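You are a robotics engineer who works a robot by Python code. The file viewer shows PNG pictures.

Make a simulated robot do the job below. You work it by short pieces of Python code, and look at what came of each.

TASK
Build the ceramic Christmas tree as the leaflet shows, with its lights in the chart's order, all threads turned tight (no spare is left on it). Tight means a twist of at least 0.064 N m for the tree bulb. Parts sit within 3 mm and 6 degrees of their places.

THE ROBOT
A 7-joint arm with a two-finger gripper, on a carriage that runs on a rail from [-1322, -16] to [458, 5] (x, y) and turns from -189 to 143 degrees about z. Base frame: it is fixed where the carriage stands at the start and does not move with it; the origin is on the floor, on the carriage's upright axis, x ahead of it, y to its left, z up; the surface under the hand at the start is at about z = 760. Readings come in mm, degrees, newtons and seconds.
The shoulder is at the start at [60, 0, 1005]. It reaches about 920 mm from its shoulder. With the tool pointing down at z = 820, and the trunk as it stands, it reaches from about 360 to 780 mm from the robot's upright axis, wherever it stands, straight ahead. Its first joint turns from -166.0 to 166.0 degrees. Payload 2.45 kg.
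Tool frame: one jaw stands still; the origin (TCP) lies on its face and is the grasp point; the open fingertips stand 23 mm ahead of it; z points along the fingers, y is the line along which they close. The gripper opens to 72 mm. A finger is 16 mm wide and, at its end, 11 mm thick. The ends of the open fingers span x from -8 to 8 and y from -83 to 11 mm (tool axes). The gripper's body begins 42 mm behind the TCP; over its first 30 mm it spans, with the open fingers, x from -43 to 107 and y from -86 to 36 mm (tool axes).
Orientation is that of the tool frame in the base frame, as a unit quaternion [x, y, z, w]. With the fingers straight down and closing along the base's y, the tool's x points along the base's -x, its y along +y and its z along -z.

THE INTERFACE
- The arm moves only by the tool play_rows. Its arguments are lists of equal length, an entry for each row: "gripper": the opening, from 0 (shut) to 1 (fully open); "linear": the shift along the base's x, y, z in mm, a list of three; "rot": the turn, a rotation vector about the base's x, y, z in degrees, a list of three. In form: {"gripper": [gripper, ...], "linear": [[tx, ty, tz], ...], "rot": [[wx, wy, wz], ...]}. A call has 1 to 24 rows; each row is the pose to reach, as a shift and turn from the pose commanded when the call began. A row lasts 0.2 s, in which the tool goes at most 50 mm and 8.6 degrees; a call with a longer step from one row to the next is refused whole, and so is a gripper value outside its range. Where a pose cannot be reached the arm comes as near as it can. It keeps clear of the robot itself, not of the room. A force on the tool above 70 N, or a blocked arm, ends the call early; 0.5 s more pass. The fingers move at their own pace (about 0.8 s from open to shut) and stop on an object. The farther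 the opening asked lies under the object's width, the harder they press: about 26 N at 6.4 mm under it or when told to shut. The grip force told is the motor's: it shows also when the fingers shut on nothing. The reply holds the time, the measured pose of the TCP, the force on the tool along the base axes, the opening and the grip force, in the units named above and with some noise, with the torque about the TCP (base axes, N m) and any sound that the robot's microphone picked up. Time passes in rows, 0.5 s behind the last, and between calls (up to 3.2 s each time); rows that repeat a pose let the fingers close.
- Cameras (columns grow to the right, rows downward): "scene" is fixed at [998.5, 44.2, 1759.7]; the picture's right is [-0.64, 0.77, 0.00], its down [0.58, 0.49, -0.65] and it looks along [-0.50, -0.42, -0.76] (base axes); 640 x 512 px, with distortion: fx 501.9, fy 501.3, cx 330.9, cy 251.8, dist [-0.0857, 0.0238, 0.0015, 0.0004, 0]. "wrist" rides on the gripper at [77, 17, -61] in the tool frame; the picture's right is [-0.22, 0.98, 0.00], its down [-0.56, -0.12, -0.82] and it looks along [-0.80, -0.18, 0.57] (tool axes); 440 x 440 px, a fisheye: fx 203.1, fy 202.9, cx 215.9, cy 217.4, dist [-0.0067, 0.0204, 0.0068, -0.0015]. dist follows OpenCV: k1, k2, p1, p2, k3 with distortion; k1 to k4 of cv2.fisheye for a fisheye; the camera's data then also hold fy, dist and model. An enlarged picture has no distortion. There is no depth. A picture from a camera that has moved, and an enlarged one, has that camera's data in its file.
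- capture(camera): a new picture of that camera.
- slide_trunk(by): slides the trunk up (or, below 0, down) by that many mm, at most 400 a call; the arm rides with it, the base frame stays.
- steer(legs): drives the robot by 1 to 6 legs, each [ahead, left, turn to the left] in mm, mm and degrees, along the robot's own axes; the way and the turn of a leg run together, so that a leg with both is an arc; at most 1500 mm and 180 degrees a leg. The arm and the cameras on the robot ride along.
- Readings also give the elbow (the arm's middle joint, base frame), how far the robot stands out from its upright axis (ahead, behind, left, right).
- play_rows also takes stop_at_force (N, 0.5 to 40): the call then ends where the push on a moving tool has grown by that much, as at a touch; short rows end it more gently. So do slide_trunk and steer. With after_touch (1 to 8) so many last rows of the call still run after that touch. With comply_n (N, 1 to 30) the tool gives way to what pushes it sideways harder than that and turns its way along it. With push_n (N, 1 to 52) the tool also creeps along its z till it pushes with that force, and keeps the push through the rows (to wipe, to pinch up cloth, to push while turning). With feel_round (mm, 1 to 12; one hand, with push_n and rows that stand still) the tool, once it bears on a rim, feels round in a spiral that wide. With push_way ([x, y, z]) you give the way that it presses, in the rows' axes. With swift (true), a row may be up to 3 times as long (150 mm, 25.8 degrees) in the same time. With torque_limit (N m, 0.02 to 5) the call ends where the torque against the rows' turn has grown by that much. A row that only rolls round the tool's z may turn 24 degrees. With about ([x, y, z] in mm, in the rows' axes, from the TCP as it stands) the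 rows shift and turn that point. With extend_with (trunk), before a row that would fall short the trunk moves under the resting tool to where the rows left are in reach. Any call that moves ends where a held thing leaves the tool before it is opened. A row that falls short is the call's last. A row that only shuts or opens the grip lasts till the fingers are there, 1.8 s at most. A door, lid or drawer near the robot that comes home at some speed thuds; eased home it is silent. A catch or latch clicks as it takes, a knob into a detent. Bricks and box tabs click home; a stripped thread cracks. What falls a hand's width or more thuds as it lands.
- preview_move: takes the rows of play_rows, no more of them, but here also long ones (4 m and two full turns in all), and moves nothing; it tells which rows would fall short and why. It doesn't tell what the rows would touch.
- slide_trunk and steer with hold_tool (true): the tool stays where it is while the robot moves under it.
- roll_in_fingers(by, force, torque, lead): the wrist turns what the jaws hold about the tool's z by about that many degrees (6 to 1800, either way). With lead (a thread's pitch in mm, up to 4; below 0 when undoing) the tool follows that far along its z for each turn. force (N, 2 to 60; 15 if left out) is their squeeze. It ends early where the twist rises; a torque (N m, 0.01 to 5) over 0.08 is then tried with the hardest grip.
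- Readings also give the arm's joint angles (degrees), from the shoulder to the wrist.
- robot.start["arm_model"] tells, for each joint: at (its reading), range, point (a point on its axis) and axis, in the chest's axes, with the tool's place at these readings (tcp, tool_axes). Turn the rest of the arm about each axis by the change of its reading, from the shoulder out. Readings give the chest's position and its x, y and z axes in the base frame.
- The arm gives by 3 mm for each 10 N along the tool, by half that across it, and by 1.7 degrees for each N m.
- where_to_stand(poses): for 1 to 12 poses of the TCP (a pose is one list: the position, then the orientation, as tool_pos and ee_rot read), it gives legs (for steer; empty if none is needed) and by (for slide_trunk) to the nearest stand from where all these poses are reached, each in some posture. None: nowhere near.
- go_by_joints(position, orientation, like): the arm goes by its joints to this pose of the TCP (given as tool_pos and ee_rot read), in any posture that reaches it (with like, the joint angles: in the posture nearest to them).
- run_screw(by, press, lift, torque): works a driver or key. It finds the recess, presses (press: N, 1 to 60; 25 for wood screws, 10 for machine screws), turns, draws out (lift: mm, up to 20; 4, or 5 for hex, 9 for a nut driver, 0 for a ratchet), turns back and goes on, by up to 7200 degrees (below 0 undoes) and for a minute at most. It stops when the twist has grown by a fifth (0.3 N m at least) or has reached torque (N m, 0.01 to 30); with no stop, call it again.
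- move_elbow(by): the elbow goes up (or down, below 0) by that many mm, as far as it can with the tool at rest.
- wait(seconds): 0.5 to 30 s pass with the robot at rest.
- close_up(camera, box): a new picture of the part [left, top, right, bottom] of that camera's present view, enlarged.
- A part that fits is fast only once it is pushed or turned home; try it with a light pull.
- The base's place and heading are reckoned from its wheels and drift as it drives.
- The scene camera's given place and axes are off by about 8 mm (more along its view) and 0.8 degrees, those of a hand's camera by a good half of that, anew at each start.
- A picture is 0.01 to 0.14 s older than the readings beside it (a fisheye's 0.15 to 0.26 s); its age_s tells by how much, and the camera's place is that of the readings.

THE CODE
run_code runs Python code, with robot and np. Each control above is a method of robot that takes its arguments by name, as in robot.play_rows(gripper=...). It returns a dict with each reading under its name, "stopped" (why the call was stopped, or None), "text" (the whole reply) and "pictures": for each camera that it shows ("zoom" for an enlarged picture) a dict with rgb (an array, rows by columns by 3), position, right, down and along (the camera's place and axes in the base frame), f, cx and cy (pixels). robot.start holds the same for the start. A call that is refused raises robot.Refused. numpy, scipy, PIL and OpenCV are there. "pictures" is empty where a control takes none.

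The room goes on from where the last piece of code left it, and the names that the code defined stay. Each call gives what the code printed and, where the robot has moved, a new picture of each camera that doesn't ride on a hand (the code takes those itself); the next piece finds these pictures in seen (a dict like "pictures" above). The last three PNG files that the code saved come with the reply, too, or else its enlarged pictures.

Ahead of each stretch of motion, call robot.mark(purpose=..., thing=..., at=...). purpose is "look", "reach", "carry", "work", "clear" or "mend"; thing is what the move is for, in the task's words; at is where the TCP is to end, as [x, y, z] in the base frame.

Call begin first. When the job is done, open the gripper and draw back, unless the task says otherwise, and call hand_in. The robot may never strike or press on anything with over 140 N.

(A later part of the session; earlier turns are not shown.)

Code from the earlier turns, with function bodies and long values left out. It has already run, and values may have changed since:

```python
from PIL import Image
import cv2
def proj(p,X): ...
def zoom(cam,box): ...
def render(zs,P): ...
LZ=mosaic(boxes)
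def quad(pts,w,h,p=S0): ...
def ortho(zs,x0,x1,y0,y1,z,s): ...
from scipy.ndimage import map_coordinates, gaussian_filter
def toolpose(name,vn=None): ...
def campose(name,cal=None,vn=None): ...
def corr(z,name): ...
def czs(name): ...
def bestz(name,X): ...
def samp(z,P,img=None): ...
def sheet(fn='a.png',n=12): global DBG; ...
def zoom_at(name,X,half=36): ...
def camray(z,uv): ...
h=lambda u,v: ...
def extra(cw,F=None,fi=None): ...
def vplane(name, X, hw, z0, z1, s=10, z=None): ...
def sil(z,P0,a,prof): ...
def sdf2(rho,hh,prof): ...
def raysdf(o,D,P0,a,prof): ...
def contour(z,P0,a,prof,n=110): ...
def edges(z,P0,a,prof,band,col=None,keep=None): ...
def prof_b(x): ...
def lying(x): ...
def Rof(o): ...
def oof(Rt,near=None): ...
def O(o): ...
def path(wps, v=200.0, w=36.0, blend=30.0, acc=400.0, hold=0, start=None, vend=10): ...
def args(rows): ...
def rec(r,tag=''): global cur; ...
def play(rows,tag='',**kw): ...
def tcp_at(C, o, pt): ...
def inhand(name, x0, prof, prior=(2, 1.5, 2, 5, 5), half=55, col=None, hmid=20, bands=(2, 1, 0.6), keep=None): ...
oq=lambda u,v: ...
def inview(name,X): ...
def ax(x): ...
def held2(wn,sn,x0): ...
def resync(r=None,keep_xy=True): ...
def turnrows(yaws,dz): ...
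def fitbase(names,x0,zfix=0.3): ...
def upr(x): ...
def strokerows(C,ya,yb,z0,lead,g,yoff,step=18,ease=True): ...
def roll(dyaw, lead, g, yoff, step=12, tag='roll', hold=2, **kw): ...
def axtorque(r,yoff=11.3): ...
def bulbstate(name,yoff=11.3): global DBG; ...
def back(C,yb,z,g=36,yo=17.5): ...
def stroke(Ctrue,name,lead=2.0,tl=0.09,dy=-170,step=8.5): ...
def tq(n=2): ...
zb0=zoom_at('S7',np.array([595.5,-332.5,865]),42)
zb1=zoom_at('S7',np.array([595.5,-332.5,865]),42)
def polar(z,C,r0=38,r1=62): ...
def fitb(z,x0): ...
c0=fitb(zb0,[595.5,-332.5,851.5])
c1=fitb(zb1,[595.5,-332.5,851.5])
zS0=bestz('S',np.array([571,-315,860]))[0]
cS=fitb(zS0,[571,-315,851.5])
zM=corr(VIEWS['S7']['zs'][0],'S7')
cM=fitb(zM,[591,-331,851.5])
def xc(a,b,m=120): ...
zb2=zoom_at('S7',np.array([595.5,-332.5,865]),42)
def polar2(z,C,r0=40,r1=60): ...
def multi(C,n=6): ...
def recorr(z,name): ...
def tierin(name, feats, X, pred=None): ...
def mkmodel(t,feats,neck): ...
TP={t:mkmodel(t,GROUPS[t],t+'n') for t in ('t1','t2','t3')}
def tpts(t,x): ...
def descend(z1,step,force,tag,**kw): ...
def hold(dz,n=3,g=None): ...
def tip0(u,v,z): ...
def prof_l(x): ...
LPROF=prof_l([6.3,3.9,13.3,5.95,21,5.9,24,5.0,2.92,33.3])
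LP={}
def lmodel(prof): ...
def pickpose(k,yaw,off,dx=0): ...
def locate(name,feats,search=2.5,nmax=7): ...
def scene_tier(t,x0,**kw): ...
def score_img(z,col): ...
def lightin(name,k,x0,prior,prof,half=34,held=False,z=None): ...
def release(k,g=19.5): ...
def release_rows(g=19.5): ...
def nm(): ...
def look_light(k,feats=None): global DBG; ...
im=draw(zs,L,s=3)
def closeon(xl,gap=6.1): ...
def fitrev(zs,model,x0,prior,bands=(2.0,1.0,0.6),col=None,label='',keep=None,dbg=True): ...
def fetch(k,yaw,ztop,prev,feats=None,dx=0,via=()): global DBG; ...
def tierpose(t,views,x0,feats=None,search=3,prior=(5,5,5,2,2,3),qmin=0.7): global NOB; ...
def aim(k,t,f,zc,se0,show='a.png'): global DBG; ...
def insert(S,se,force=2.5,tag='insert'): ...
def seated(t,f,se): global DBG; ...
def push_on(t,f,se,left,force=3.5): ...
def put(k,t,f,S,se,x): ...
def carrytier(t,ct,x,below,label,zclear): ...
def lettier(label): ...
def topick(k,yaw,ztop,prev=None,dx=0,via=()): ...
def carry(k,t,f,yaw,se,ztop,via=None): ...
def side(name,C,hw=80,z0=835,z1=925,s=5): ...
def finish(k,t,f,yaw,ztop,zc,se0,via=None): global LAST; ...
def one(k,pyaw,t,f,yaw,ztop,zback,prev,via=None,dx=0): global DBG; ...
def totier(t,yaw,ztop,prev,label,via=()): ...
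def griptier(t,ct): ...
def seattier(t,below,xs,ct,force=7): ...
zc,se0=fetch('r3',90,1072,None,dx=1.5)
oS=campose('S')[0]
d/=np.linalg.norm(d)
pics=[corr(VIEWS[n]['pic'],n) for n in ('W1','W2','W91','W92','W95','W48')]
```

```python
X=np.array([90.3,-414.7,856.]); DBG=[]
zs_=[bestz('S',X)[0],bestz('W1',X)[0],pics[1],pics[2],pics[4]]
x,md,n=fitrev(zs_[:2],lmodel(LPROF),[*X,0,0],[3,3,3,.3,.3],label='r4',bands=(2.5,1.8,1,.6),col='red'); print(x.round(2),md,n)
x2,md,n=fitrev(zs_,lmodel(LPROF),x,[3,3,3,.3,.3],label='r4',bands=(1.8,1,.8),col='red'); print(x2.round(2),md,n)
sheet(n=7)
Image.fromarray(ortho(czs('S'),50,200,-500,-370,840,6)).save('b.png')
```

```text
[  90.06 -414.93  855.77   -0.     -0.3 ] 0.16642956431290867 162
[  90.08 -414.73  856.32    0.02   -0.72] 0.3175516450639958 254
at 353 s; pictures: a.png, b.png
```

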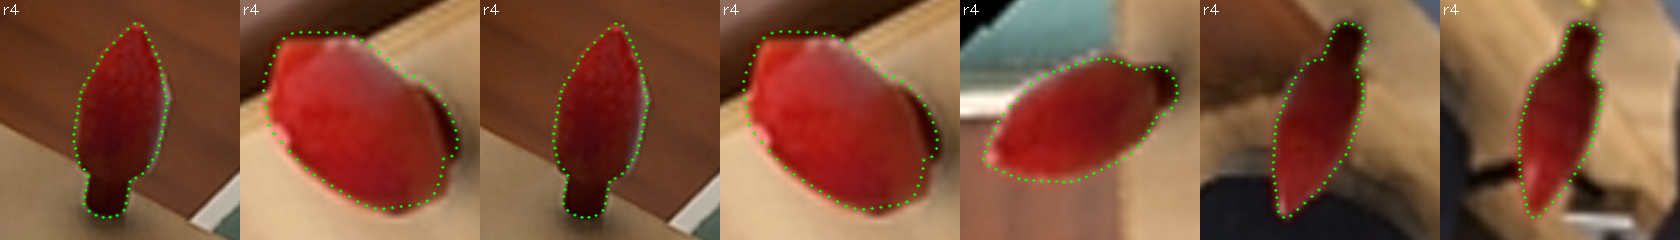

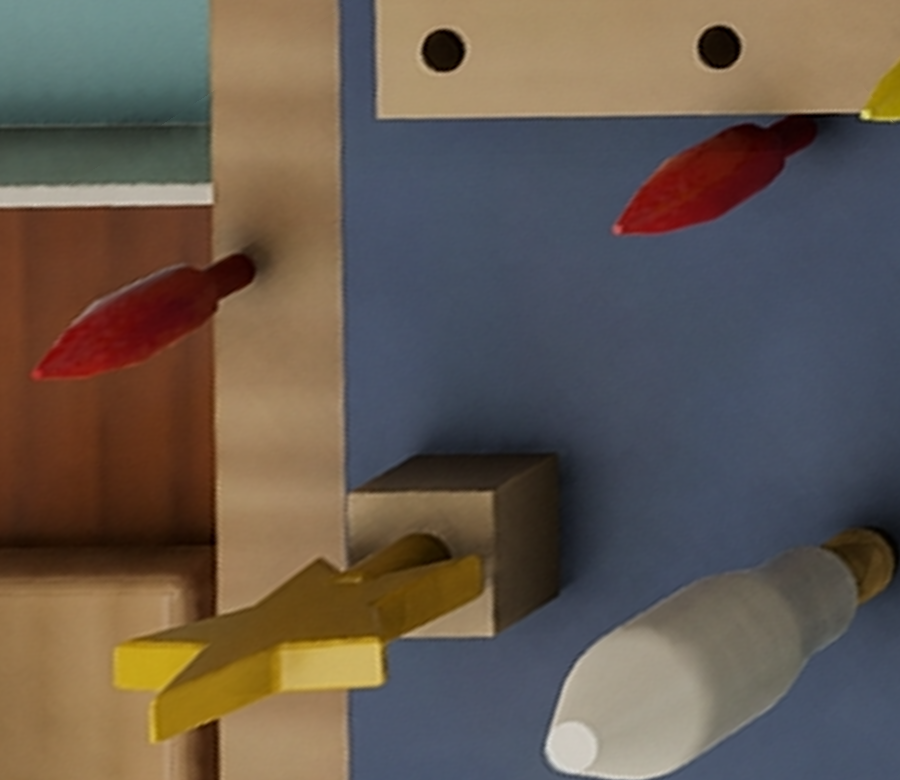

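```python
LP['r4']=np.array([90.1,-414.8,856.1,0,0]); TP['t3'][5]=0.5
one('r4',82,'t3','t3b',55,1076,1068,'blue light')
```

```text
[let go] t 354.6 pos [633.4, -359.6, 1021.9] o [124.82   0.25   0.26] F [0.0, 0.3, -0.9] M [0.0, -0.01, -0.01] w 19.3 0.0 q [ 10  25 -57  94  -4  87 -41] 
     cmd [ 634.7 -359.6 1022.1] [125.   0.   0.] err [-1.3 -0.  -0.2]
[to r4] t 359.4 pos [103.3, -416.9, 877.5] o [81.89  0.25 -0.06] F [-0.3, -0.8, 0.5] M [-0.02, 0.04, -0.01] w 28.0 0.0 q [ 80  38 -56 106  20  67 -73] 
     > mean force: [-0.12, -0.09, -0.24]
     cmd [ 104.  -416.7  876.1] [82.  0.  0.] err [-0.7 -0.2  1.4]
W100 camtool [ 103.1 -416.7  877.1] 81.83 read [ 103.3 -416.9  877.5] 81.89
locate W100 [ 0.29  0.78 -0.12  0.    0.    0.  ] ['h20'] maxres 0.3 tcp [ 103.47 -416.    877.16] err [-0.5   0.75  1.06]
   map says [ -0.79 -13.43  21.03]
r4 in tool [ -0.28 -12.63  21.09  -1.77  -0.37] stem end [ -0.78 -12.73  37.39] 0.09 83
[close] t 361.0 pos [96.1, -415.7, 878.0] o [81.73  0.26 -0.22] F [-0.6, 0.7, -0.4] M [0.0, -0.01, -0.04] w 11.1 17.2 q [ 81  38 -56 106  20  67 -74] 
     > mean force: [0.09, 0.31, 0.39]
     cmd [  97.  -416.3  875.6] [82.  0.  0.] err [-0.9  0.6  2.4]
W101 camtool [  95.  -414.8  878.1] 81.75 read [  96.1 -415.7  878. ] 81.73
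locate W101 [ 0.45 -0.24  0.2   0.   -0.01 -0.01] ['h20'] maxres 0.2 tcp [  95.98 -415.5   878.26] err [-1.04  0.81  2.69]
   map says [-0.23 -6.01 22.14]
r4 in tool [-0.22 -5.48 22.14 -1.73 -0.29] stem end [-0.72 -5.57 38.43] 0.09 57
t3 pose [ 594.81 -332.61  994.94   -0.04    0.07    0.63] sd [0.11 0.09 0.1  0.1  0.09 0.14] ['t3a', 't3b', 't3n'] maxres 0.4
[carry r4] t 365.8 pos [630.7, -303.9, 1037.6] o [54.92 -0.05  0.15] F [0.0, 0.2, 0.0] M [0.0, -0.01, -0.01] w 11.1 17.6 q [-11  43 -97 100   9 106   1] 
     > mean force: [0.15, 0.07, -0.14]
     cmd [ 630.7 -304.1 1038. ] [55.  0.  0.] err [-0.   0.2 -0.4]
W102 camtool [ 630.  -304.1 1038.3] 54.93 read [ 630.7 -303.9 1037.6] 54.92
r4 in tool [-0.41 -5.43 22.14 -1.45 -0.99] stem end [-0.82 -5.71 38.43] 0.12 60
t3 pose [ 594.3  -333.37  995.27   -0.02    0.1     0.54] sd [0.39 0.2  0.33 0.15 0.14 0.21] ['t3a', 't3b'] maxres 0.3
socket in tool [-0.43 -5.13 42.76] offset [0.39 0.58 4.33]
   arm error now [0.07 0.92] adj [ 0.04 -0.08  0.  ]
[insert] t 368.1 pos [630.6, -304.7, 1023.4] o [54.92  0.11  0.2 ] F [-0.4, -0.3, 0.9] M [0.02, -0.02, 0.04] w 11.1 17.8 q [-11  44 -97 102  11 104   1] STOP: stopped in row 9: the force on the tool changed by as much as was asked; the commanded pose now lies on the row's line, as far along as the tool got
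     > stopped in row 9: the force on the tool changed by as much as was asked; the commanded pose now lies on the row's line, as far along as the tool got
     cmd [ 631.2 -304.4 1023.3] [55.  0.  0.] err [-0.6 -0.3  0.1]
   went down about 14.6 of 13.6
W103 camtool [ 631.3 -304.3 1022.6] 54.93 read [ 630.6 -304.7 1023.4] 54.92
t3 pose [ 595.36 -333.68  994.89   -0.04    0.06    0.78] sd [0.6  0.39 0.4  0.15 0.15 0.64] ['t3a'] maxres 0.2
socket in tool [-0.02 -5.13 28.18] stem depth 10.3
at 368 s; pictures: scene, c.png, a.png, b.png
```

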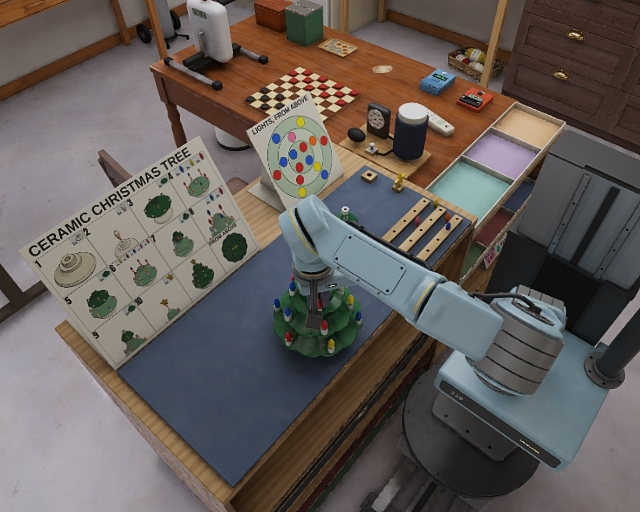

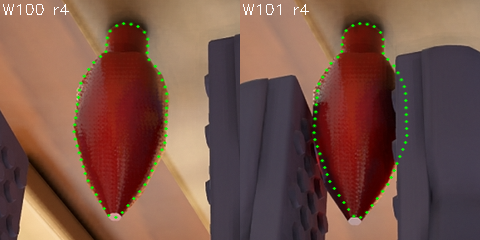

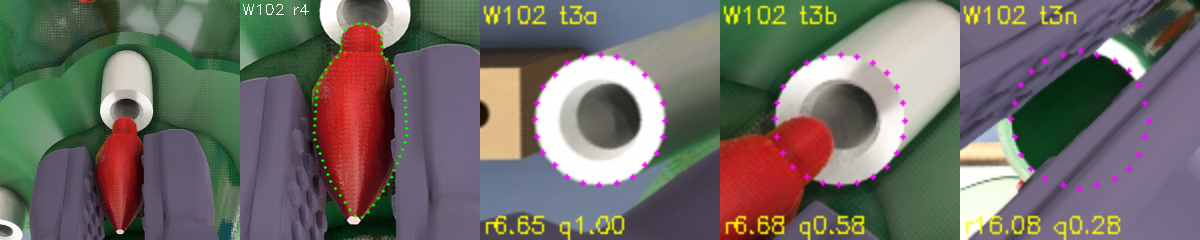

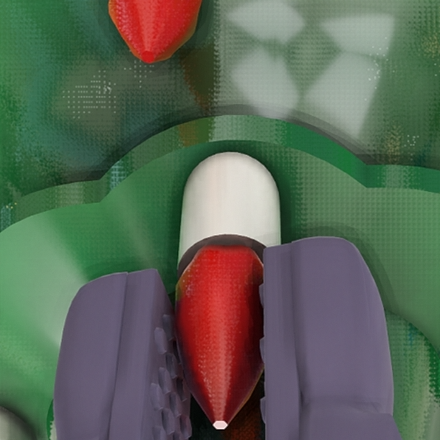

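```python
one('b0',64,'t3','t3a',122,1062,1070,'red light')
```

```text
[let go] t 369.4 pos [633.4, -305.5, 1023.1] o [54.92  0.11  0.2 ] F [0.2, 0.4, -0.3] M [0.0, -0.02, 0.03] w 19.3 0.1 q [-11  44 -96 102  11 104   1] 
     cmd [ 633.8 -306.2 1024.4] [55.  0.  0.] err [-0.4  0.7 -1.3]
[to b0] t 373.8 pos [199.5, -278.0, 888.1] o [63.6   0.24  0.39] F [0.4, 0.4, -0.6] M [0.01, 0.02, 0.0] w 28.5 0.1 q [  -8  -14 -116  136  -33   46   12] 
     > mean force: [-0.57, -0.21, -0.17]
     cmd [ 199.2 -278.8  886.8] [64.  0.  0.] err [0.3 0.8 1.3]
W104 camtool [ 198.7 -277.2  886.7] 63.59 read [ 199.5 -278.   888.1] 63.6
locate W104 [ 0.21 -0.08 -0.54  0.    0.02  0.04] ['h12', 'h14', 'h10', 'h21'] maxres 0.8 tcp [ 199.29 -277.67  886.86] err [0.06 1.09 0.06]
   map says [ -1.16 -13.42  20.16]
b0 in tool [ -1.18 -13.39  20.19  -0.23   0.5 ] stem end [ -1.24 -13.25  36.49] 0.23 62
[close] t 375.6 pos [191.2, -274.7, 886.2] o [64.26  0.3   0.49] F [-0.3, -0.2, 0.3] M [-0.05, 0.03, -0.01] w 11.5 17.8 q [  -7  -14 -116  136  -33   46   10] 
     > mean force: [-0.21, -0.15, 0.16]
     cmd [ 192.2 -276.5  886.8] [64.  0.  0.] err [-1.   1.8 -0.6]
W105 camtool [ 192.2 -274.6  887.3] 64.2 read [ 191.2 -274.7  886.2] 64.26
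locate W105 [ 0.12 -0.71  0.26 -0.06  0.01 -0.02] ['h12', 'h00', 'h10', 'h21', 'h24'] maxres 0.6 tcp [ 191.83 -275.38  887.03] err [-0.4   1.07  0.23]
   map says [ 0.15 -5.73 20.27]
b0 in tool [ 0.15 -5.75 20.27 -0.28  0.19] stem end [ 0.07 -5.7  36.56] 0.1 61
t3 pose [ 594.7  -332.4   994.94   -0.04    0.07    1.16] sd [0.13 0.13 0.1  0.1  0.1  0.27] ['t3a', 't3n'] maxres 0.1
[carry b0] t 379.3 pos [565.9, -299.7, 1036.4] o [121.75   0.19   0.37] F [0.6, -0.2, 0.2] M [0.03, 0.03, 0.01] w 11.5 17.3 q [-17  21 -88 109  -3  85 -44] 
     > mean force: [0.37, -0.09, -0.47]
     cmd [ 567.2 -299.3 1036.2] [122.   0.   0.] err [-1.3 -0.4  0.2]
W106 camtool [ 566.5 -300.4 1036.1] 121.73 read [ 565.9 -299.7 1036.4] 121.75
b0 in tool [-0.09 -5.7  20.27 -0.29  0.19] stem end [-0.17 -5.65 36.57] 0.04 65
t3 pose [ 594.98 -333.79  994.85   -0.03    0.08    1.3 ] sd [0.42 0.56 0.54 0.15 0.15 0.66] ['t3a'] maxres 0.1
socket in tool [-0.5  -4.33 41.4 ] offset [-0.33  1.31  4.84]
   arm error now [-1.21  0.73] adj [ 0.21 -0.29  0.  ]
[insert] t 381.3 pos [567.8, -298.2, 1021.6] o [121.75   0.03   0.41] F [-0.2, 0.9, 3.1] M [0.0, 0.01, 0.02] w 11.5 17.7 q [-16  22 -86 110  -1  83 -44] 
     cmd [ 568.3 -299.2 1021. ] [122.   0.   0.] err [-0.5  1.   0.6]
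   went down about 14.6 of 14.1
W107 camtool [ 567.2 -298.6 1022.5] 121.83 read [ 567.8 -298.2 1021.6] 121.75
t3 pose [ 594.7  -332.4   994.94   -0.04    0.07    1.16] sd [1.   1.   0.5  0.15 0.15 0.7 ] [] maxres None
socket in tool [ 0.21 -5.74 27.13] stem depth 9.4
at 381 s; pictures: scene, c.png, a.png, b.png
```

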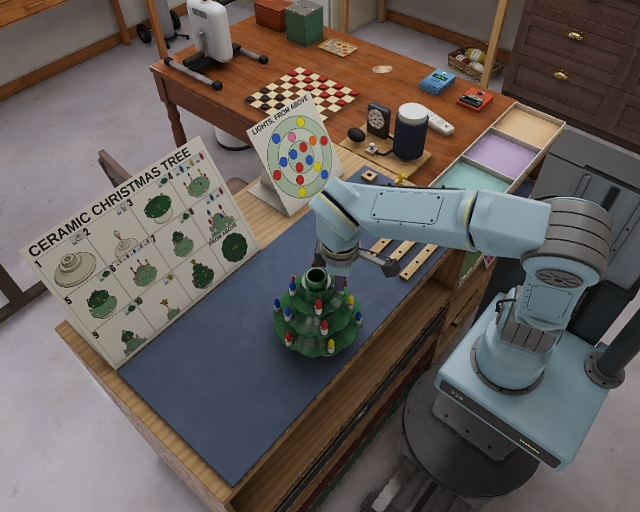

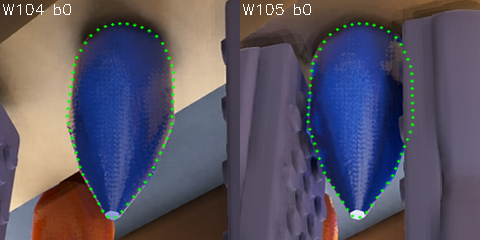

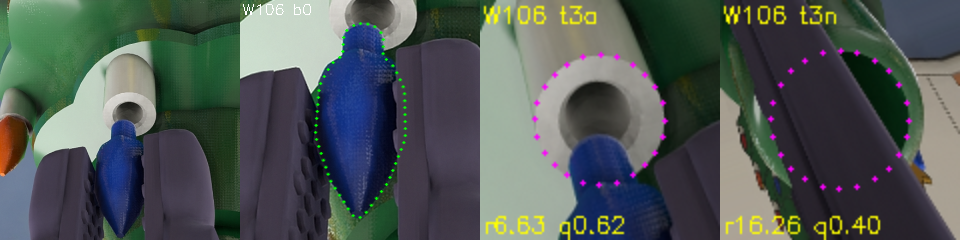

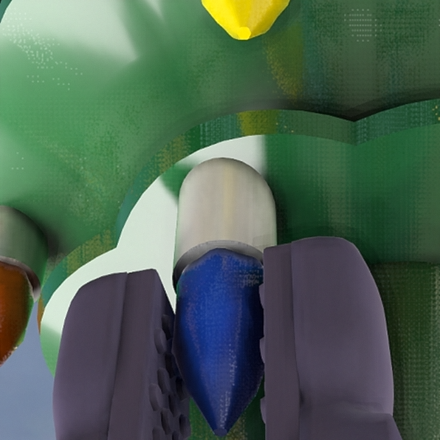

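```python
def side2(name,C,hw=45,z0=840,z1=915,s=8,t=None):
    p=corr(VIEWS[name]['pic'],name); zs=czs(name)
    if t is None:
        d=C[:2]-p['position'][:2]; d/=np.linalg.norm(d); t=np.array([d[1],-d[0],0])
    A,B=np.meshgrid(np.arange(-hw,hw,1/s),np.arange(z1,z0,-1/s)); P=np.r_[C[:2],0]+A[...,None]*t+B[...,None]*np.array([0,0,1.])
    im=render(zs,P); base=samp(p,P).astype(np.uint8); m=im.sum(2)==0; im[m]=base[m]
    im=(255*(im/255.)**0.7).astype(np.uint8)
    for zz in range(850,z1,10): cv2.line(im,(0,(z1-zz)*s),(im.shape[1],(z1-zz)*s),(255,255,0),1); cv2.putText(im,str(zz),(2,(z1-zz)*s-2),0,.4,(255,255,0),1)
    for a in range(-40,41,10): cv2.line(im,((a+hw)*s,0),((a+hw)*s,im.shape[0]),(255,0,0) if a==0 else (0,200,255),1)
    return im
ct_=FEAT['top']; print(ct_)
Image.fromarray(np.hstack([side2('W41',ct_),side2('W70',ct_)])).save('a.png')
cs=np.array([142.,-455,0])
Image.fromarray(np.hstack([side2(n,cs,hw=32,t=np.array([1,0.012,0])) for n in ('S','W1','W91')])).save('b.png')
fa=im[:0]
lf=render(LZ,quad([[19,249],[200,136],[262,250],[116,371]],3600,2600))
Image.fromarray(np.hstack([cv2.resize(lf[1860:2500,2780:3420],(800,800)),cv2.resize(ortho(czs('S'),280,380,-530,-430,850,8),(800,800))])).save('c.png')
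```

```text
[ 328.3031843  -479.4843513   902.18457527]
at 381 s; pictures: a.png, b.png, c.png
```

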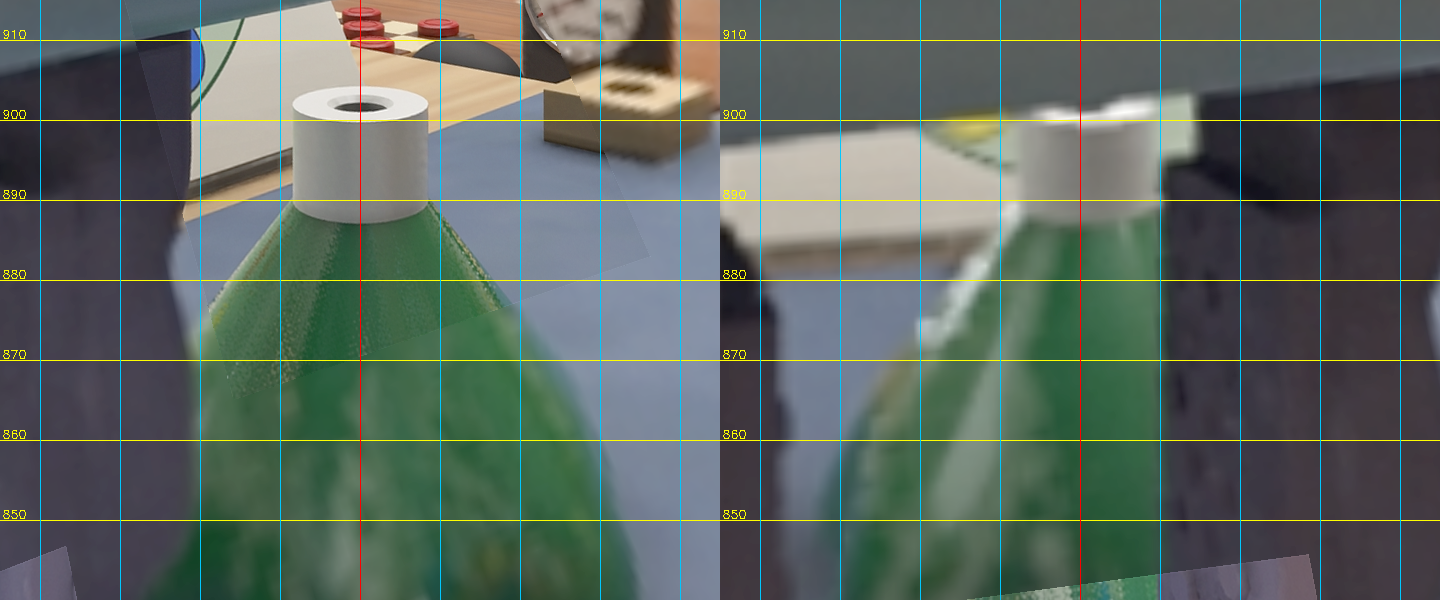

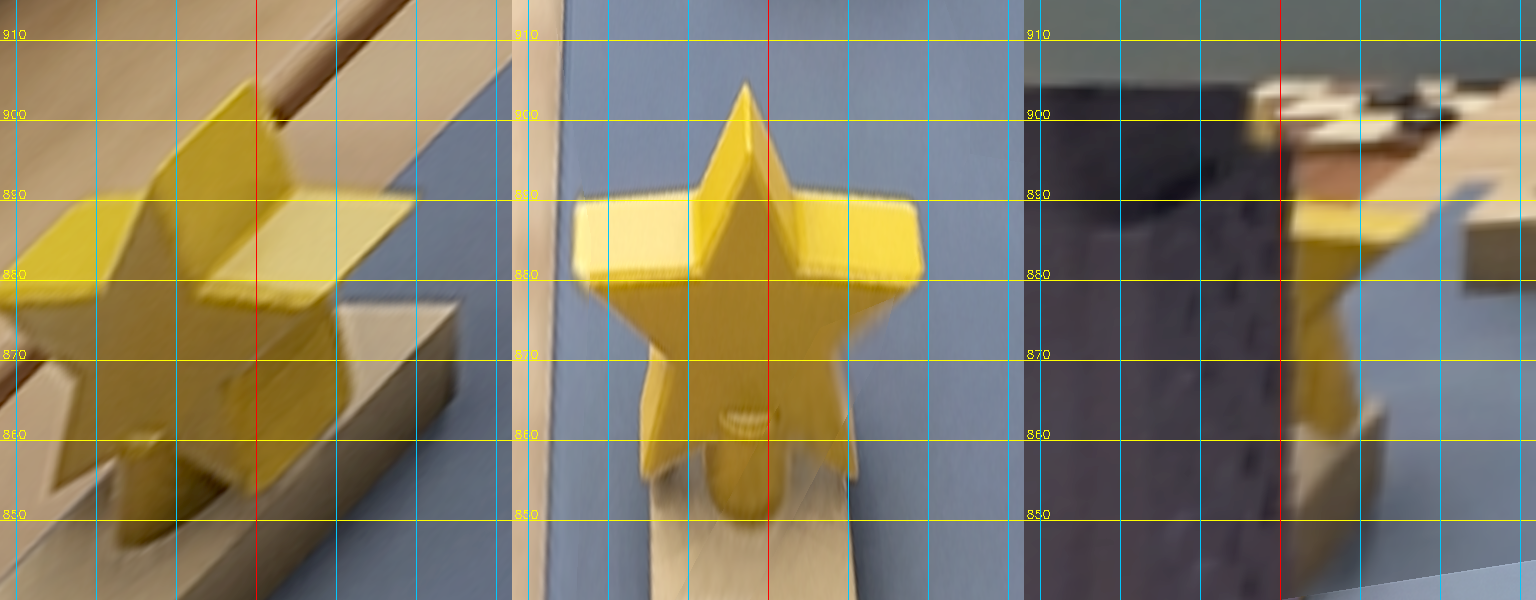

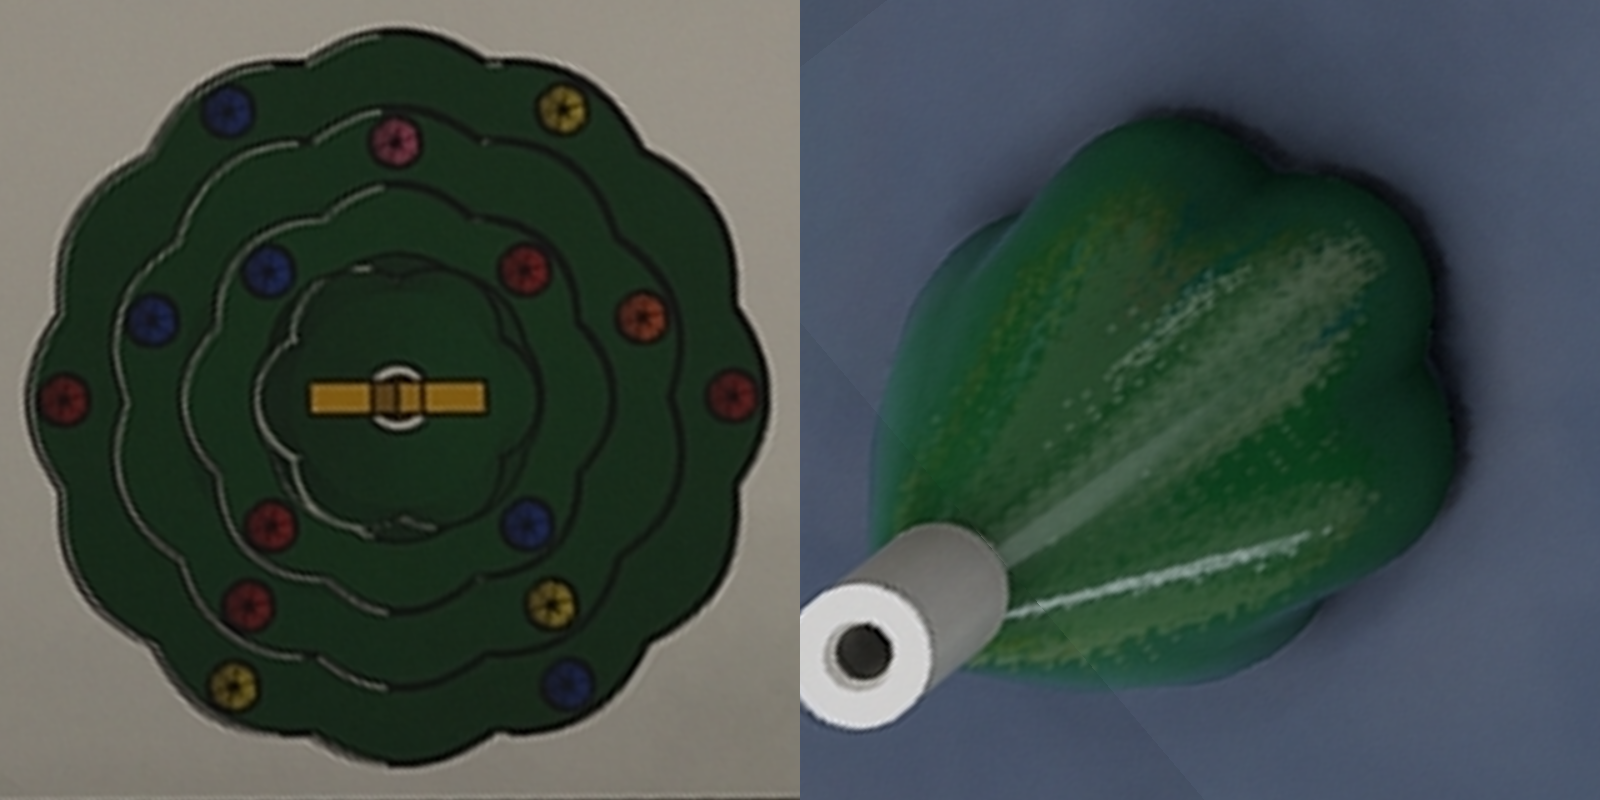

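```python
def basepolar(name,z,C,r0=35,r1=64):
    rs=np.arange(r0,r1,0.25); an=np.radians(np.arange(-180,180,0.25))
    Rr,A=np.meshgrid(rs,an,indexing='ij'); Z=np.interp(Rr,[33,61,65.8],[879,858.5,852.5])
    P=np.stack([C[0]+Rr*np.cos(A),C[1]+Rr*np.sin(A),Z],-1); I=samp(z,P)
    return I
def bigzoom(name):
    best=None
    for z in czs(name):
        uv=proj(z,np.array([[C0[0]+60*np.cos(a),C0[1]+60*np.sin(a),858] for a in np.linspace(0,6.28,12)])); H,W=z['rgb'].shape[:2]
        n=((uv[:,0]>0)&(uv[:,0]<W)&(uv[:,1]>0)&(uv[:,1]<H)).sum()
        if best is None or n>best[0]: best=(n,z)
    return best[1]
BP={}
for name,c in (('W14',(569.6,-314.5)),('W15',(591,-331)),('W18',(591.7,-331.7)),('W19',(594,-332)),('W20b',(595,-331.3)),('W21b',(596,-331.4)),('W22b',(595.4,-332.8))):
    C0=np.array(c); z=bigzoom(name); cc=fitb(z,[*c,851.3]); BP[name]=basepolar(name,z,cc)
def hp(I):
    g=I.mean(-1); return (gaussian_filter(g,(1.5,2))-gaussian_filter(g,(7,12)))/gaussian_filter(g,(7,12))
Image.fromarray(np.clip(128+np.vstack([hp(I)[:,320:1120] for I in BP.values()])*5000,0,255).astype(np.uint8)).resize((1600,1100)).save('a.png')
```

```text
at 381 s; pictures: a.png
```

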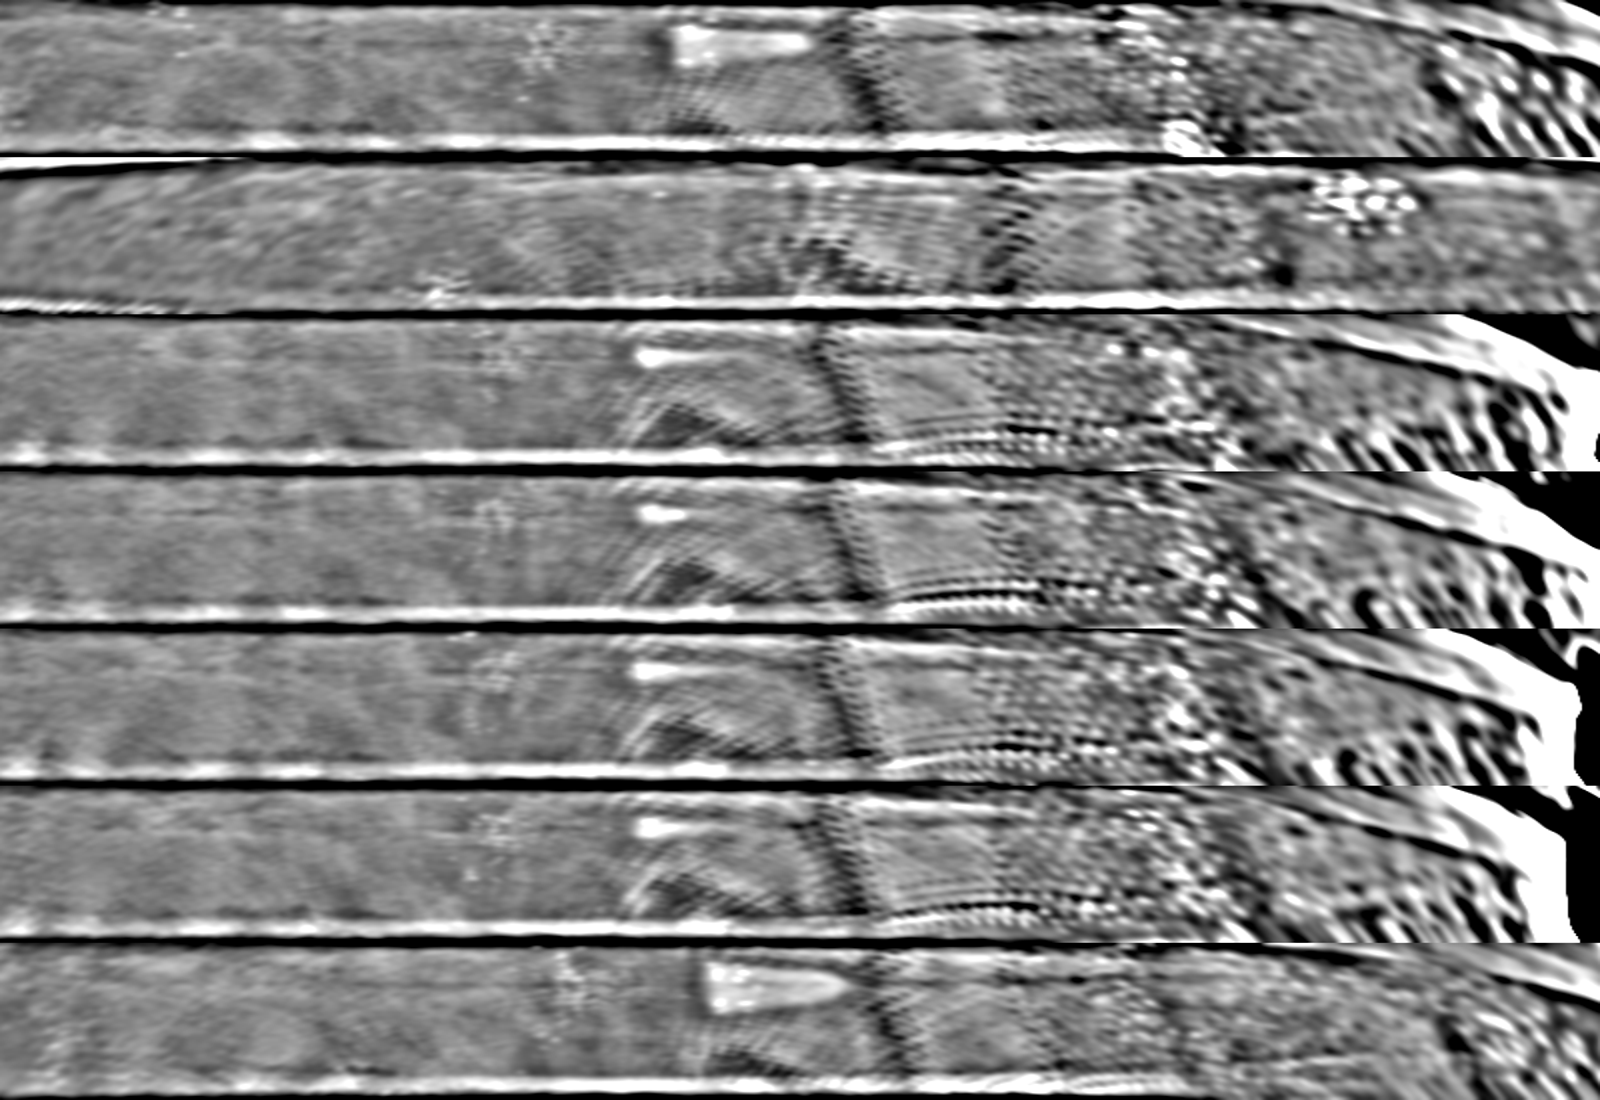

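```python
def hp2(I):
    g=I.mean(-1); g=(gaussian_filter(g,(2,3))-gaussian_filter(g,(10,20)))/gaussian_filter(g,(10,20)); return g-gaussian_filter(g,(0.1,60))
def ang_shift(Ia,Ib,a0,a1,rows=slice(14,88),m=160):
    A=hp2(Ia)[rows]; B=hp2(Ib)[rows]; i0,i1=int((a0+180)*4),int((a1+180)*4); a=np.clip(A[:,i0:i1],-.015,.015); sc=[]
    for k in range(-m,m):
        b=np.clip(np.roll(B,-k,1)[:,i0:i1],-.015,.015); sc.append(np.corrcoef(a.ravel(),b.ravel())[0,1])
    sc=np.array(sc); pk=[k for k in range(1,len(sc)-1) if sc[k]>sc[k-1] and sc[k]>sc[k+1]]; pk.sort(key=lambda k:-sc[k]); return [((k-m)/4,round(float(sc[k]),2)) for k in pk[:3]]
for n in BP: print('W14 ->',n,ang_shift(BP['W14'],BP[n],-105,-40))
for nm_,z,c in (('S',zS0,cS),('zM',zM,cM),('zb0',zb0,c0),('zb1',zb1,c1),('zb2',zb2,c2_:=np.array([596.0,-333.1,851.5]))):
    BP[nm_]=basepolar(nm_,z,c)
for a,b in (('W14','S'),('W14','zM'),('W14','zb0'),('W14','zb1'),('W14','zb2'),('W22b','zb0'),('W22b','zb2')): print(a,b,ang_shift(BP[a],BP[b],-70,-10))
for a,b in (('S','zM'),('S','zb0'),('S','zb2'),('zb0','zb1'),('zb1','zb2'),('zb0','zb2')): print(a,b,ang_shift(BP[a],BP[b],45,125),ang_shift(BP[a],BP[b],-65,-8))
```

```text
W14 -> W14 [(0.0, 1.0), (-34.75, 0.21), (21.5, 0.16)]
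W14 -> W15 [(25.25, 0.19), (11.5, 0.16), (-7.75, 0.09)]
W14 -> W18 [(-7.25, 0.39), (37.25, 0.31), (-28.75, 0.13)]
W14 -> W19 [(-7.75, 0.35), (38.0, 0.24), (-29.25, 0.18)]
W14 -> W20b [(-8.0, 0.38), (37.25, 0.24), (-29.75, 0.22)]
W14 -> W21b [(-8.0, 0.35), (37.25, 0.26), (-29.75, 0.22)]
W14 -> W22b [(-1.0, 0.32), (-27.75, 0.16), (-37.75, 0.12)]
W14 S [(30.5, 0.35), (9.5, 0.2), (-19.25, 0.18)]
W14 zM [(32.0, 0.42), (-1.0, 0.12), (-18.5, 0.09)]
W14 zb0 [(32.5, 0.46), (-1.5, 0.22), (-20.5, 0.18)]
W14 zb1 [(32.5, 0.47), (-1.75, 0.21), (-20.75, 0.16)]
W14 zb2 [(32.25, 0.43), (-1.75, 0.18), (-10.75, 0.06)]
W22b zb0 [(29.5, 0.36), (-5.25, 0.2), (-32.25, 0.17)]
W22b zb2 [(29.5, 0.32), (-4.25, 0.18), (24.25, 0.13)]
S zM [(0.25, 0.5), (-38.0, 0.05), (-31.75, 0.01)] [(-1.5, 0.33), (23.0, 0.17), (-23.0, 0.16)]
S zb0 [(0.75, 0.48), (33.75, 0.11), (-31.75, 0.02)] [(-22.5, 0.24), (21.5, 0.23), (-4.75, 0.14)]
S zb2 [(0.5, 0.51), (29.75, 0.1), (-27.5, -0.07)] [(-23.5, 0.23), (23.25, 0.19), (3.75, 0.19)]
zb0 zb1 [(0.0, 0.88), (-32.75, 0.19), (33.75, 0.07)] [(0.0, 0.93), (-21.25, 0.11), (31.75, 0.08)]
zb1 zb2 [(0.25, 0.69), (-32.75, 0.21), (32.75, 0.11)] [(0.0, 0.73), (28.25, 0.13), (-22.0, 0.11)]
zb0 zb2 [(0.5, 0.66), (-33.5, 0.17), (32.75, 0.08)] [(0.25, 0.72), (29.0, 0.14), (-22.0, 0.13)]
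at 381 s; pictures: none, as the robot has not moved
```

```python
import inspect
VIEWS['S9']['zs']=[]
ims=[]
for X,h in [(FEAT['top']-[0,0,25],40),(np.array([139.5,-455,878]),40),(np.array([595,-332,980]),75)]:
    z=zoom_at('S9',X,h); ims.append(cv2.resize(np.asarray(z['rgb']),(640,512)))
p=robot.capture(camera='scene')['pictures']['scene']
Image.fromarray(np.vstack([np.hstack([p['rgb'],ims[2]]),np.hstack(ims[:2])])).save('a.png')
print([ (k,VIEWS[k]['kind'],np.round(toolpose(k)[0]).tolist() if VIEWS[k]['kind']=='wrist' else None,len(VIEWS[k]['zs'])) for k in VIEWS])
print(cur['joints'] if 'joints' in cur else cur.keys())
```

```text
[('S', 'scene', None, 36), ('W1', 'wrist', [194.0, -263.0, 1103.0], 30), ('W2', 'wrist', [213.0, -448.0, 956.0], 15), ('W3', 'wrist', [213.0, -449.0, 892.0], 4), ('S2', 'scene', None, 2), ('W4', 'wrist', [200.0, -568.0, 903.0], 1), ('W4b', 'wrist', [200.0, -568.0, 903.0], 2), ('W5', 'wrist', [200.0, -566.0, 876.0], 1), ('W6', 'wrist', [194.0, -566.0, 876.0], 1), ('W7', 'wrist', [211.0, -569.0, 877.0], 1), ('W8', 'wrist', [224.0, -572.0, 876.0], 1), ('W9', 'wrist', [231.0, -535.0, 875.0], 1), ('W10', 'wrist', [224.0, -531.0, 875.0], 1), ('W11', 'wrist', [559.0, -331.0, 966.0], 17), ('S3', 'scene', None, 1), ('W12', 'wrist', [565.0, -333.0, 951.0], 10), ('S4', 'scene', None, 2), ('W13', 'wrist', [553.0, -323.0, 944.0], 10), ('S5', 'scene', None, 3), ('W14', 'wrist', [565.0, -333.0, 944.0], 5), ('S6', 'scene', None, 1), ('W15', 'wrist', [572.0, -319.0, 965.0], 7), ('S7', 'scene', None, 5), ('W16', 'wrist', [604.0, -316.0, 978.0], 10), ('W17', 'wrist', [602.0, -318.0, 941.0], 2), ('W18', 'wrist', [586.0, -341.0, 939.0], 2), ('W19', 'wrist', [587.0, -341.0, 938.0], 2), ('W20a', 'wrist', [604.0, -317.0, 939.0], 2), ('W20b', 'wrist', [589.0, -341.0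, 937.0], 2), ('W21a', 'wrist', [604.0, -317.0, 937.0], 2), ('W21b', 'wrist', [590.0, -341.0, 935.0], 2), ('W22a', 'wrist', [607.0, -317.0, 937.0], 2), ('W22b', 'wrist', [593.0, -344.0, 936.0], 2), ('W23', 'wrist', [856.0, -336.0, 950.0], 12), ('S8', 'scene', None, 1), ('W24', 'wrist', [848.0, -334.0, 916.0], 12), ('W25', 'wrist', [618.0, -332.0, 1024.0], 7), ('S9', 'scene', None, 3), ('W26', 'wrist', [616.0, -333.0, 956.0], 7), ('W27', 'wrist', [618.0, -332.0, 958.0], 12), ('W28', 'wrist', [293.0, -367.0, 886.0], 9), ('W29', 'wrist', [284.0, -367.0, 888.0], 1), ('W30', 'wrist', [561.0, -406.0, 952.0], 5), ('W31', 'wrist', [560.0, -406.0, 938.0], 2), ('W32', 'wrist', [559.0, -405.0, 936.0], 2), ('W33', 'wrist', [560.0, -405.0, 939.0], 2), ('W34', 'wrist', [559.0, -406.0, 934.0], 2), ('W35', 'wrist', [560.0, -406.0, 940.0], 2), ('W41', 'wrist', [430.0, -451.0, 885.0], 6), ('W42', 'wrist', [642.0, -403.0, 952.0], 7), ('W43', 'wrist', [643.0, -405.0, 937.0], 2), ('W44', 'wrist', [292.0, -318.0, 887.0], 6), ('W45', 'wrist', [283.0, -320.0, 887.0], 6), ('W46', 'wrist', [684.0, -334.0, 953.0], 7), ('W47', 'wrist', [683.0, -335.0, 938.0], 4), ('W48', 'wrist', [246.0, -366.0, 887.0], 6), ('W49', 'wrist', [239.0, -367.0, 887.0], 6), ('W50', 'wrist', [642.0, -261.0, 953.0], 5), ('W51', 'wrist', [643.0, -261.0, 940.0], 3), ('W52', 'wrist', [437.0, -332.0, 885.0], 6), ('W53', 'wrist', [429.0, -333.0, 885.0], 6), ('W54', 'wrist', [560.0, -262.0, 954.0], 4), ('W55', 'wrist', [559.0, -261.0, 946.0], 5), ('W56', 'wrist', [560.0, -261.0, 938.0], 2), ('W57', 'wrist', [291.0, -270.0, 887.0], 6), ('W58', 'wrist', [282.0, -272.0, 887.0], 6), ('W59', 'wrist', [519.0, -332.0, 952.0], 3), ('W60', 'wrist', [519.0, -332.0, 937.0], 1), ('W61', 'wrist', [712.0, -496.0, 916.0], 6), ('W62', 'wrist',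 [706.0, -495.0, 914.0], 6), ('W63', 'wrist', [704.0, -496.0, 915.0], 6), ('W64', 'wrist', [616.0, -331.0, 1020.0], 6), ('W65', 'wrist', [616.0, -333.0, 997.0], 6), ('W66', 'wrist', [350.0, -337.0, 884.0], 6), ('W67', 'wrist', [343.0, -338.0, 885.0], 6), ('W68', 'wrist', [600.0, -398.0, 994.0], 5), ('W69', 'wrist', [600.0, -397.0, 980.0], 3), ('W70', 'wrist', [361.0, -395.0, 884.0], 6), ('W71', 'wrist', [352.0, -400.0, 884.0], 6), ('W72', 'wrist', [659.0, -348.0, 993.0], 5), ('W73', 'wrist', [661.0, -349.0, 987.0], 2), ('W74', 'wrist', [661.0, -350.0, 980.0], 2), ('W75', 'wrist', [442.0, -301.0, 885.0], 6), ('W76', 'wrist', [432.0, -300.0, 884.0], 6), ('W77', 'wrist', [536.0, -353.0, 993.0], 4), ('W78', 'wrist', [537.0, -355.0, 980.0], 2), ('W79', 'wrist', [247.0, -274.0, 887.0], 6), ('W80', 'wrist', [237.0, -274.0, 887.0], 6), ('W81', 'wrist', [638.0, -283.0, 994.0], 4), ('W82', 'wrist', [639.0, -283.0, 980.0], 2), ('W83', 'wrist', [335.0, -270.0, 887.0], 6), ('W84', 'wrist', [327.0, -270.0, 888.0], 6), ('W85', 'wrist', [563.0, -277.0, 996.0], 3), ('W86', 'wrist', [563.0, -277.0, 981.0], 1), ('W87', 'wrist', [531.0, -505.0, 915.0], 5), ('W88', 'wrist', [523.0, -508.0, 914.0], 5), ('W89', 'wrist', [614.0, -327.0, 1059.0], 5), ('W90', 'wrist', [615.0, -325.0, 1039.0], 5), ('W91', 'wrist', [205.0, -388.0, 885.0], 6), ('W92', 'wrist', [199.0, -389.0, 885.0], 6), ('W93', 'wrist', [564.0, -369.0, 1036.0], 6), ('W94', 'wrist', [565.0, -371.0, 1023.0], 3), ('W95', 'wrist', [200.0, -316.0, 886.0], 6), ('W96', 'wrist', [194.0, -319.0, 887.0], 6), ('W97', 'wrist', [631.0, -363.0, 1037.0], 5), ('W98', 'wrist', [631.0, -361.0, 1030.0], 3), ('W99', 'wrist', [632.0, -361.0, 1022.0], 3), ('W100', 'wrist', [103.0, -416.0, 877.0], 3), ('W101', 'wrist', [96.0, -416.0, 878.0], 3), ('W102',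 'wrist', [630.0, -304.0, 1038.0], 4), ('W103', 'wrist', [631.0, -305.0, 1023.0], 2), ('W104', 'wrist', [199.0, -278.0, 887.0], 6), ('W105', 'wrist', [192.0, -275.0, 887.0], 6), ('W106', 'wrist', [566.0, -300.0, 1036.0], 3), ('W107', 'wrist', [567.0, -298.0, 1022.0], 1)]
dict_keys(['stopped', 'text', 'time_s', 'tool_pos', 'ee_rot', 'wrist_force', 'moment', 'width', 'grasp_force', 'joint angles', 'elbow', "joints allow a turn about the tool's z of", 'trunk travel left (down, up)', 'robot x, y, heading', 'stands out', 'chest position', 'chest axes', 'pictures'])
at 381 s; pictures: a.png
```

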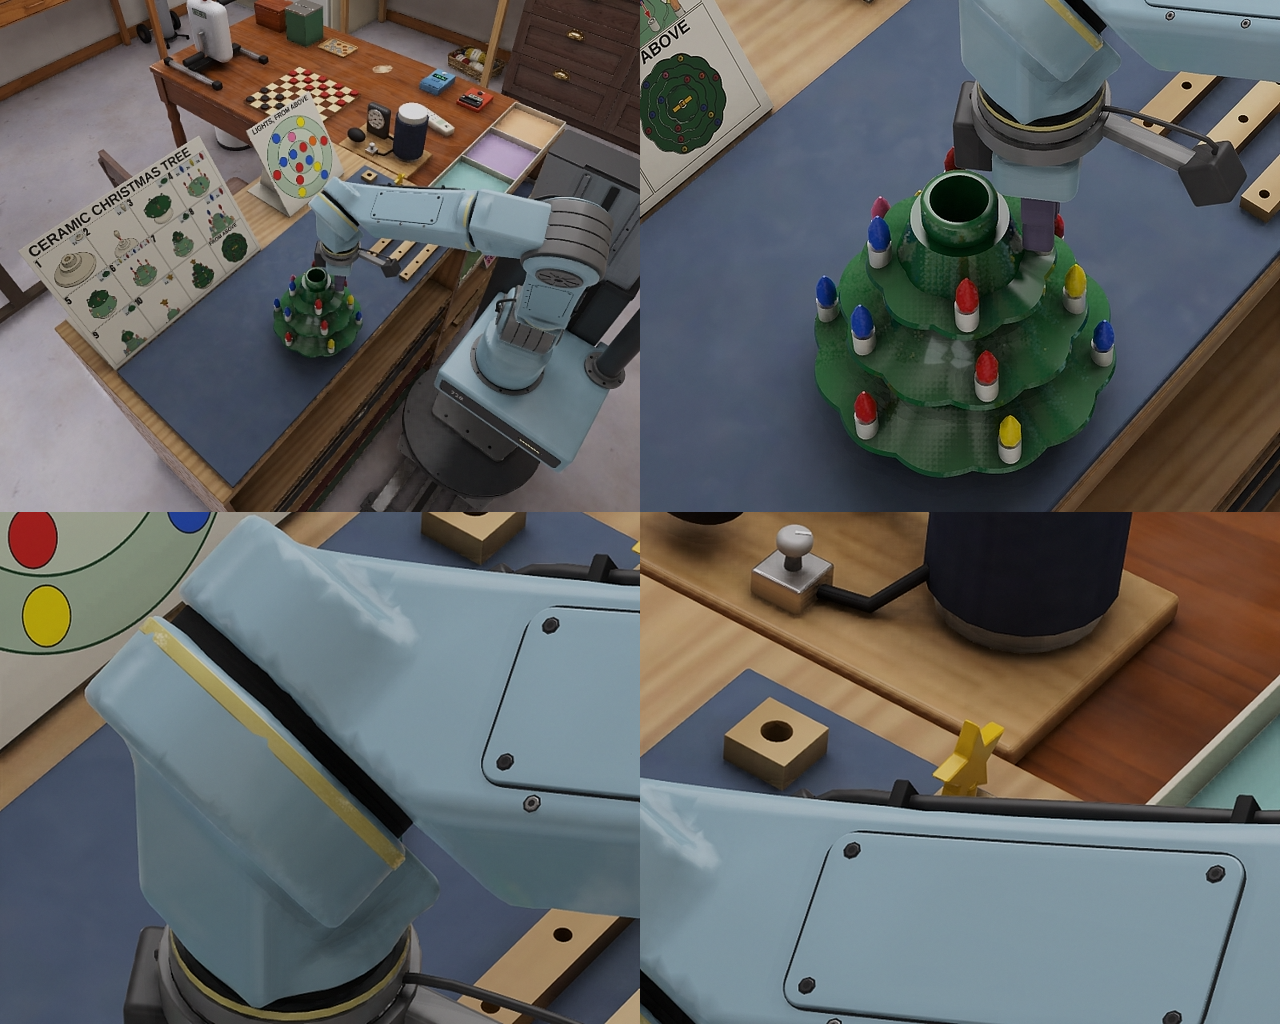

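```python
C=FEAT['top']
ims=[side2(n,C,hw=45,z0=840,z1=915,s=6) for n in ['S','W2','W41','W87']]
o=ortho(czs('W1'),C[0]-45,C[0]+45,C[1]-37.5,C[1]+37.5,852,6)
z1=zoom('scene',[85,320,150,372]); z2=zoom('scene',[130,290,195,342]); z3=zoom('scene',[205,220,265,268])
print([i.shape for i in ims],o.shape)
Image.fromarray(np.vstack([np.hstack(ims[:2]+[cv2.resize(o,(540,450))]),np.hstack(ims[2:]+[cv2.resize(z3['rgb'],(540,450))])])).save('a.png')
Image.fromarray(np.hstack([z1['rgb'],z2['rgb']])).save('b.png')
print(cur['joint angles'],cur["joints allow a turn about the tool's z of"])
```

```text
[(450, 540, 3), (450, 540, 3), (450, 540, 3), (450, 540, 3)] (450, 540, 3)
[-15.7, 22.0, -86.3, 110.4, -0.6, 82.6, -44.2] [310.0, -150.0]
at 381 s; pictures: a.png, b.png
```

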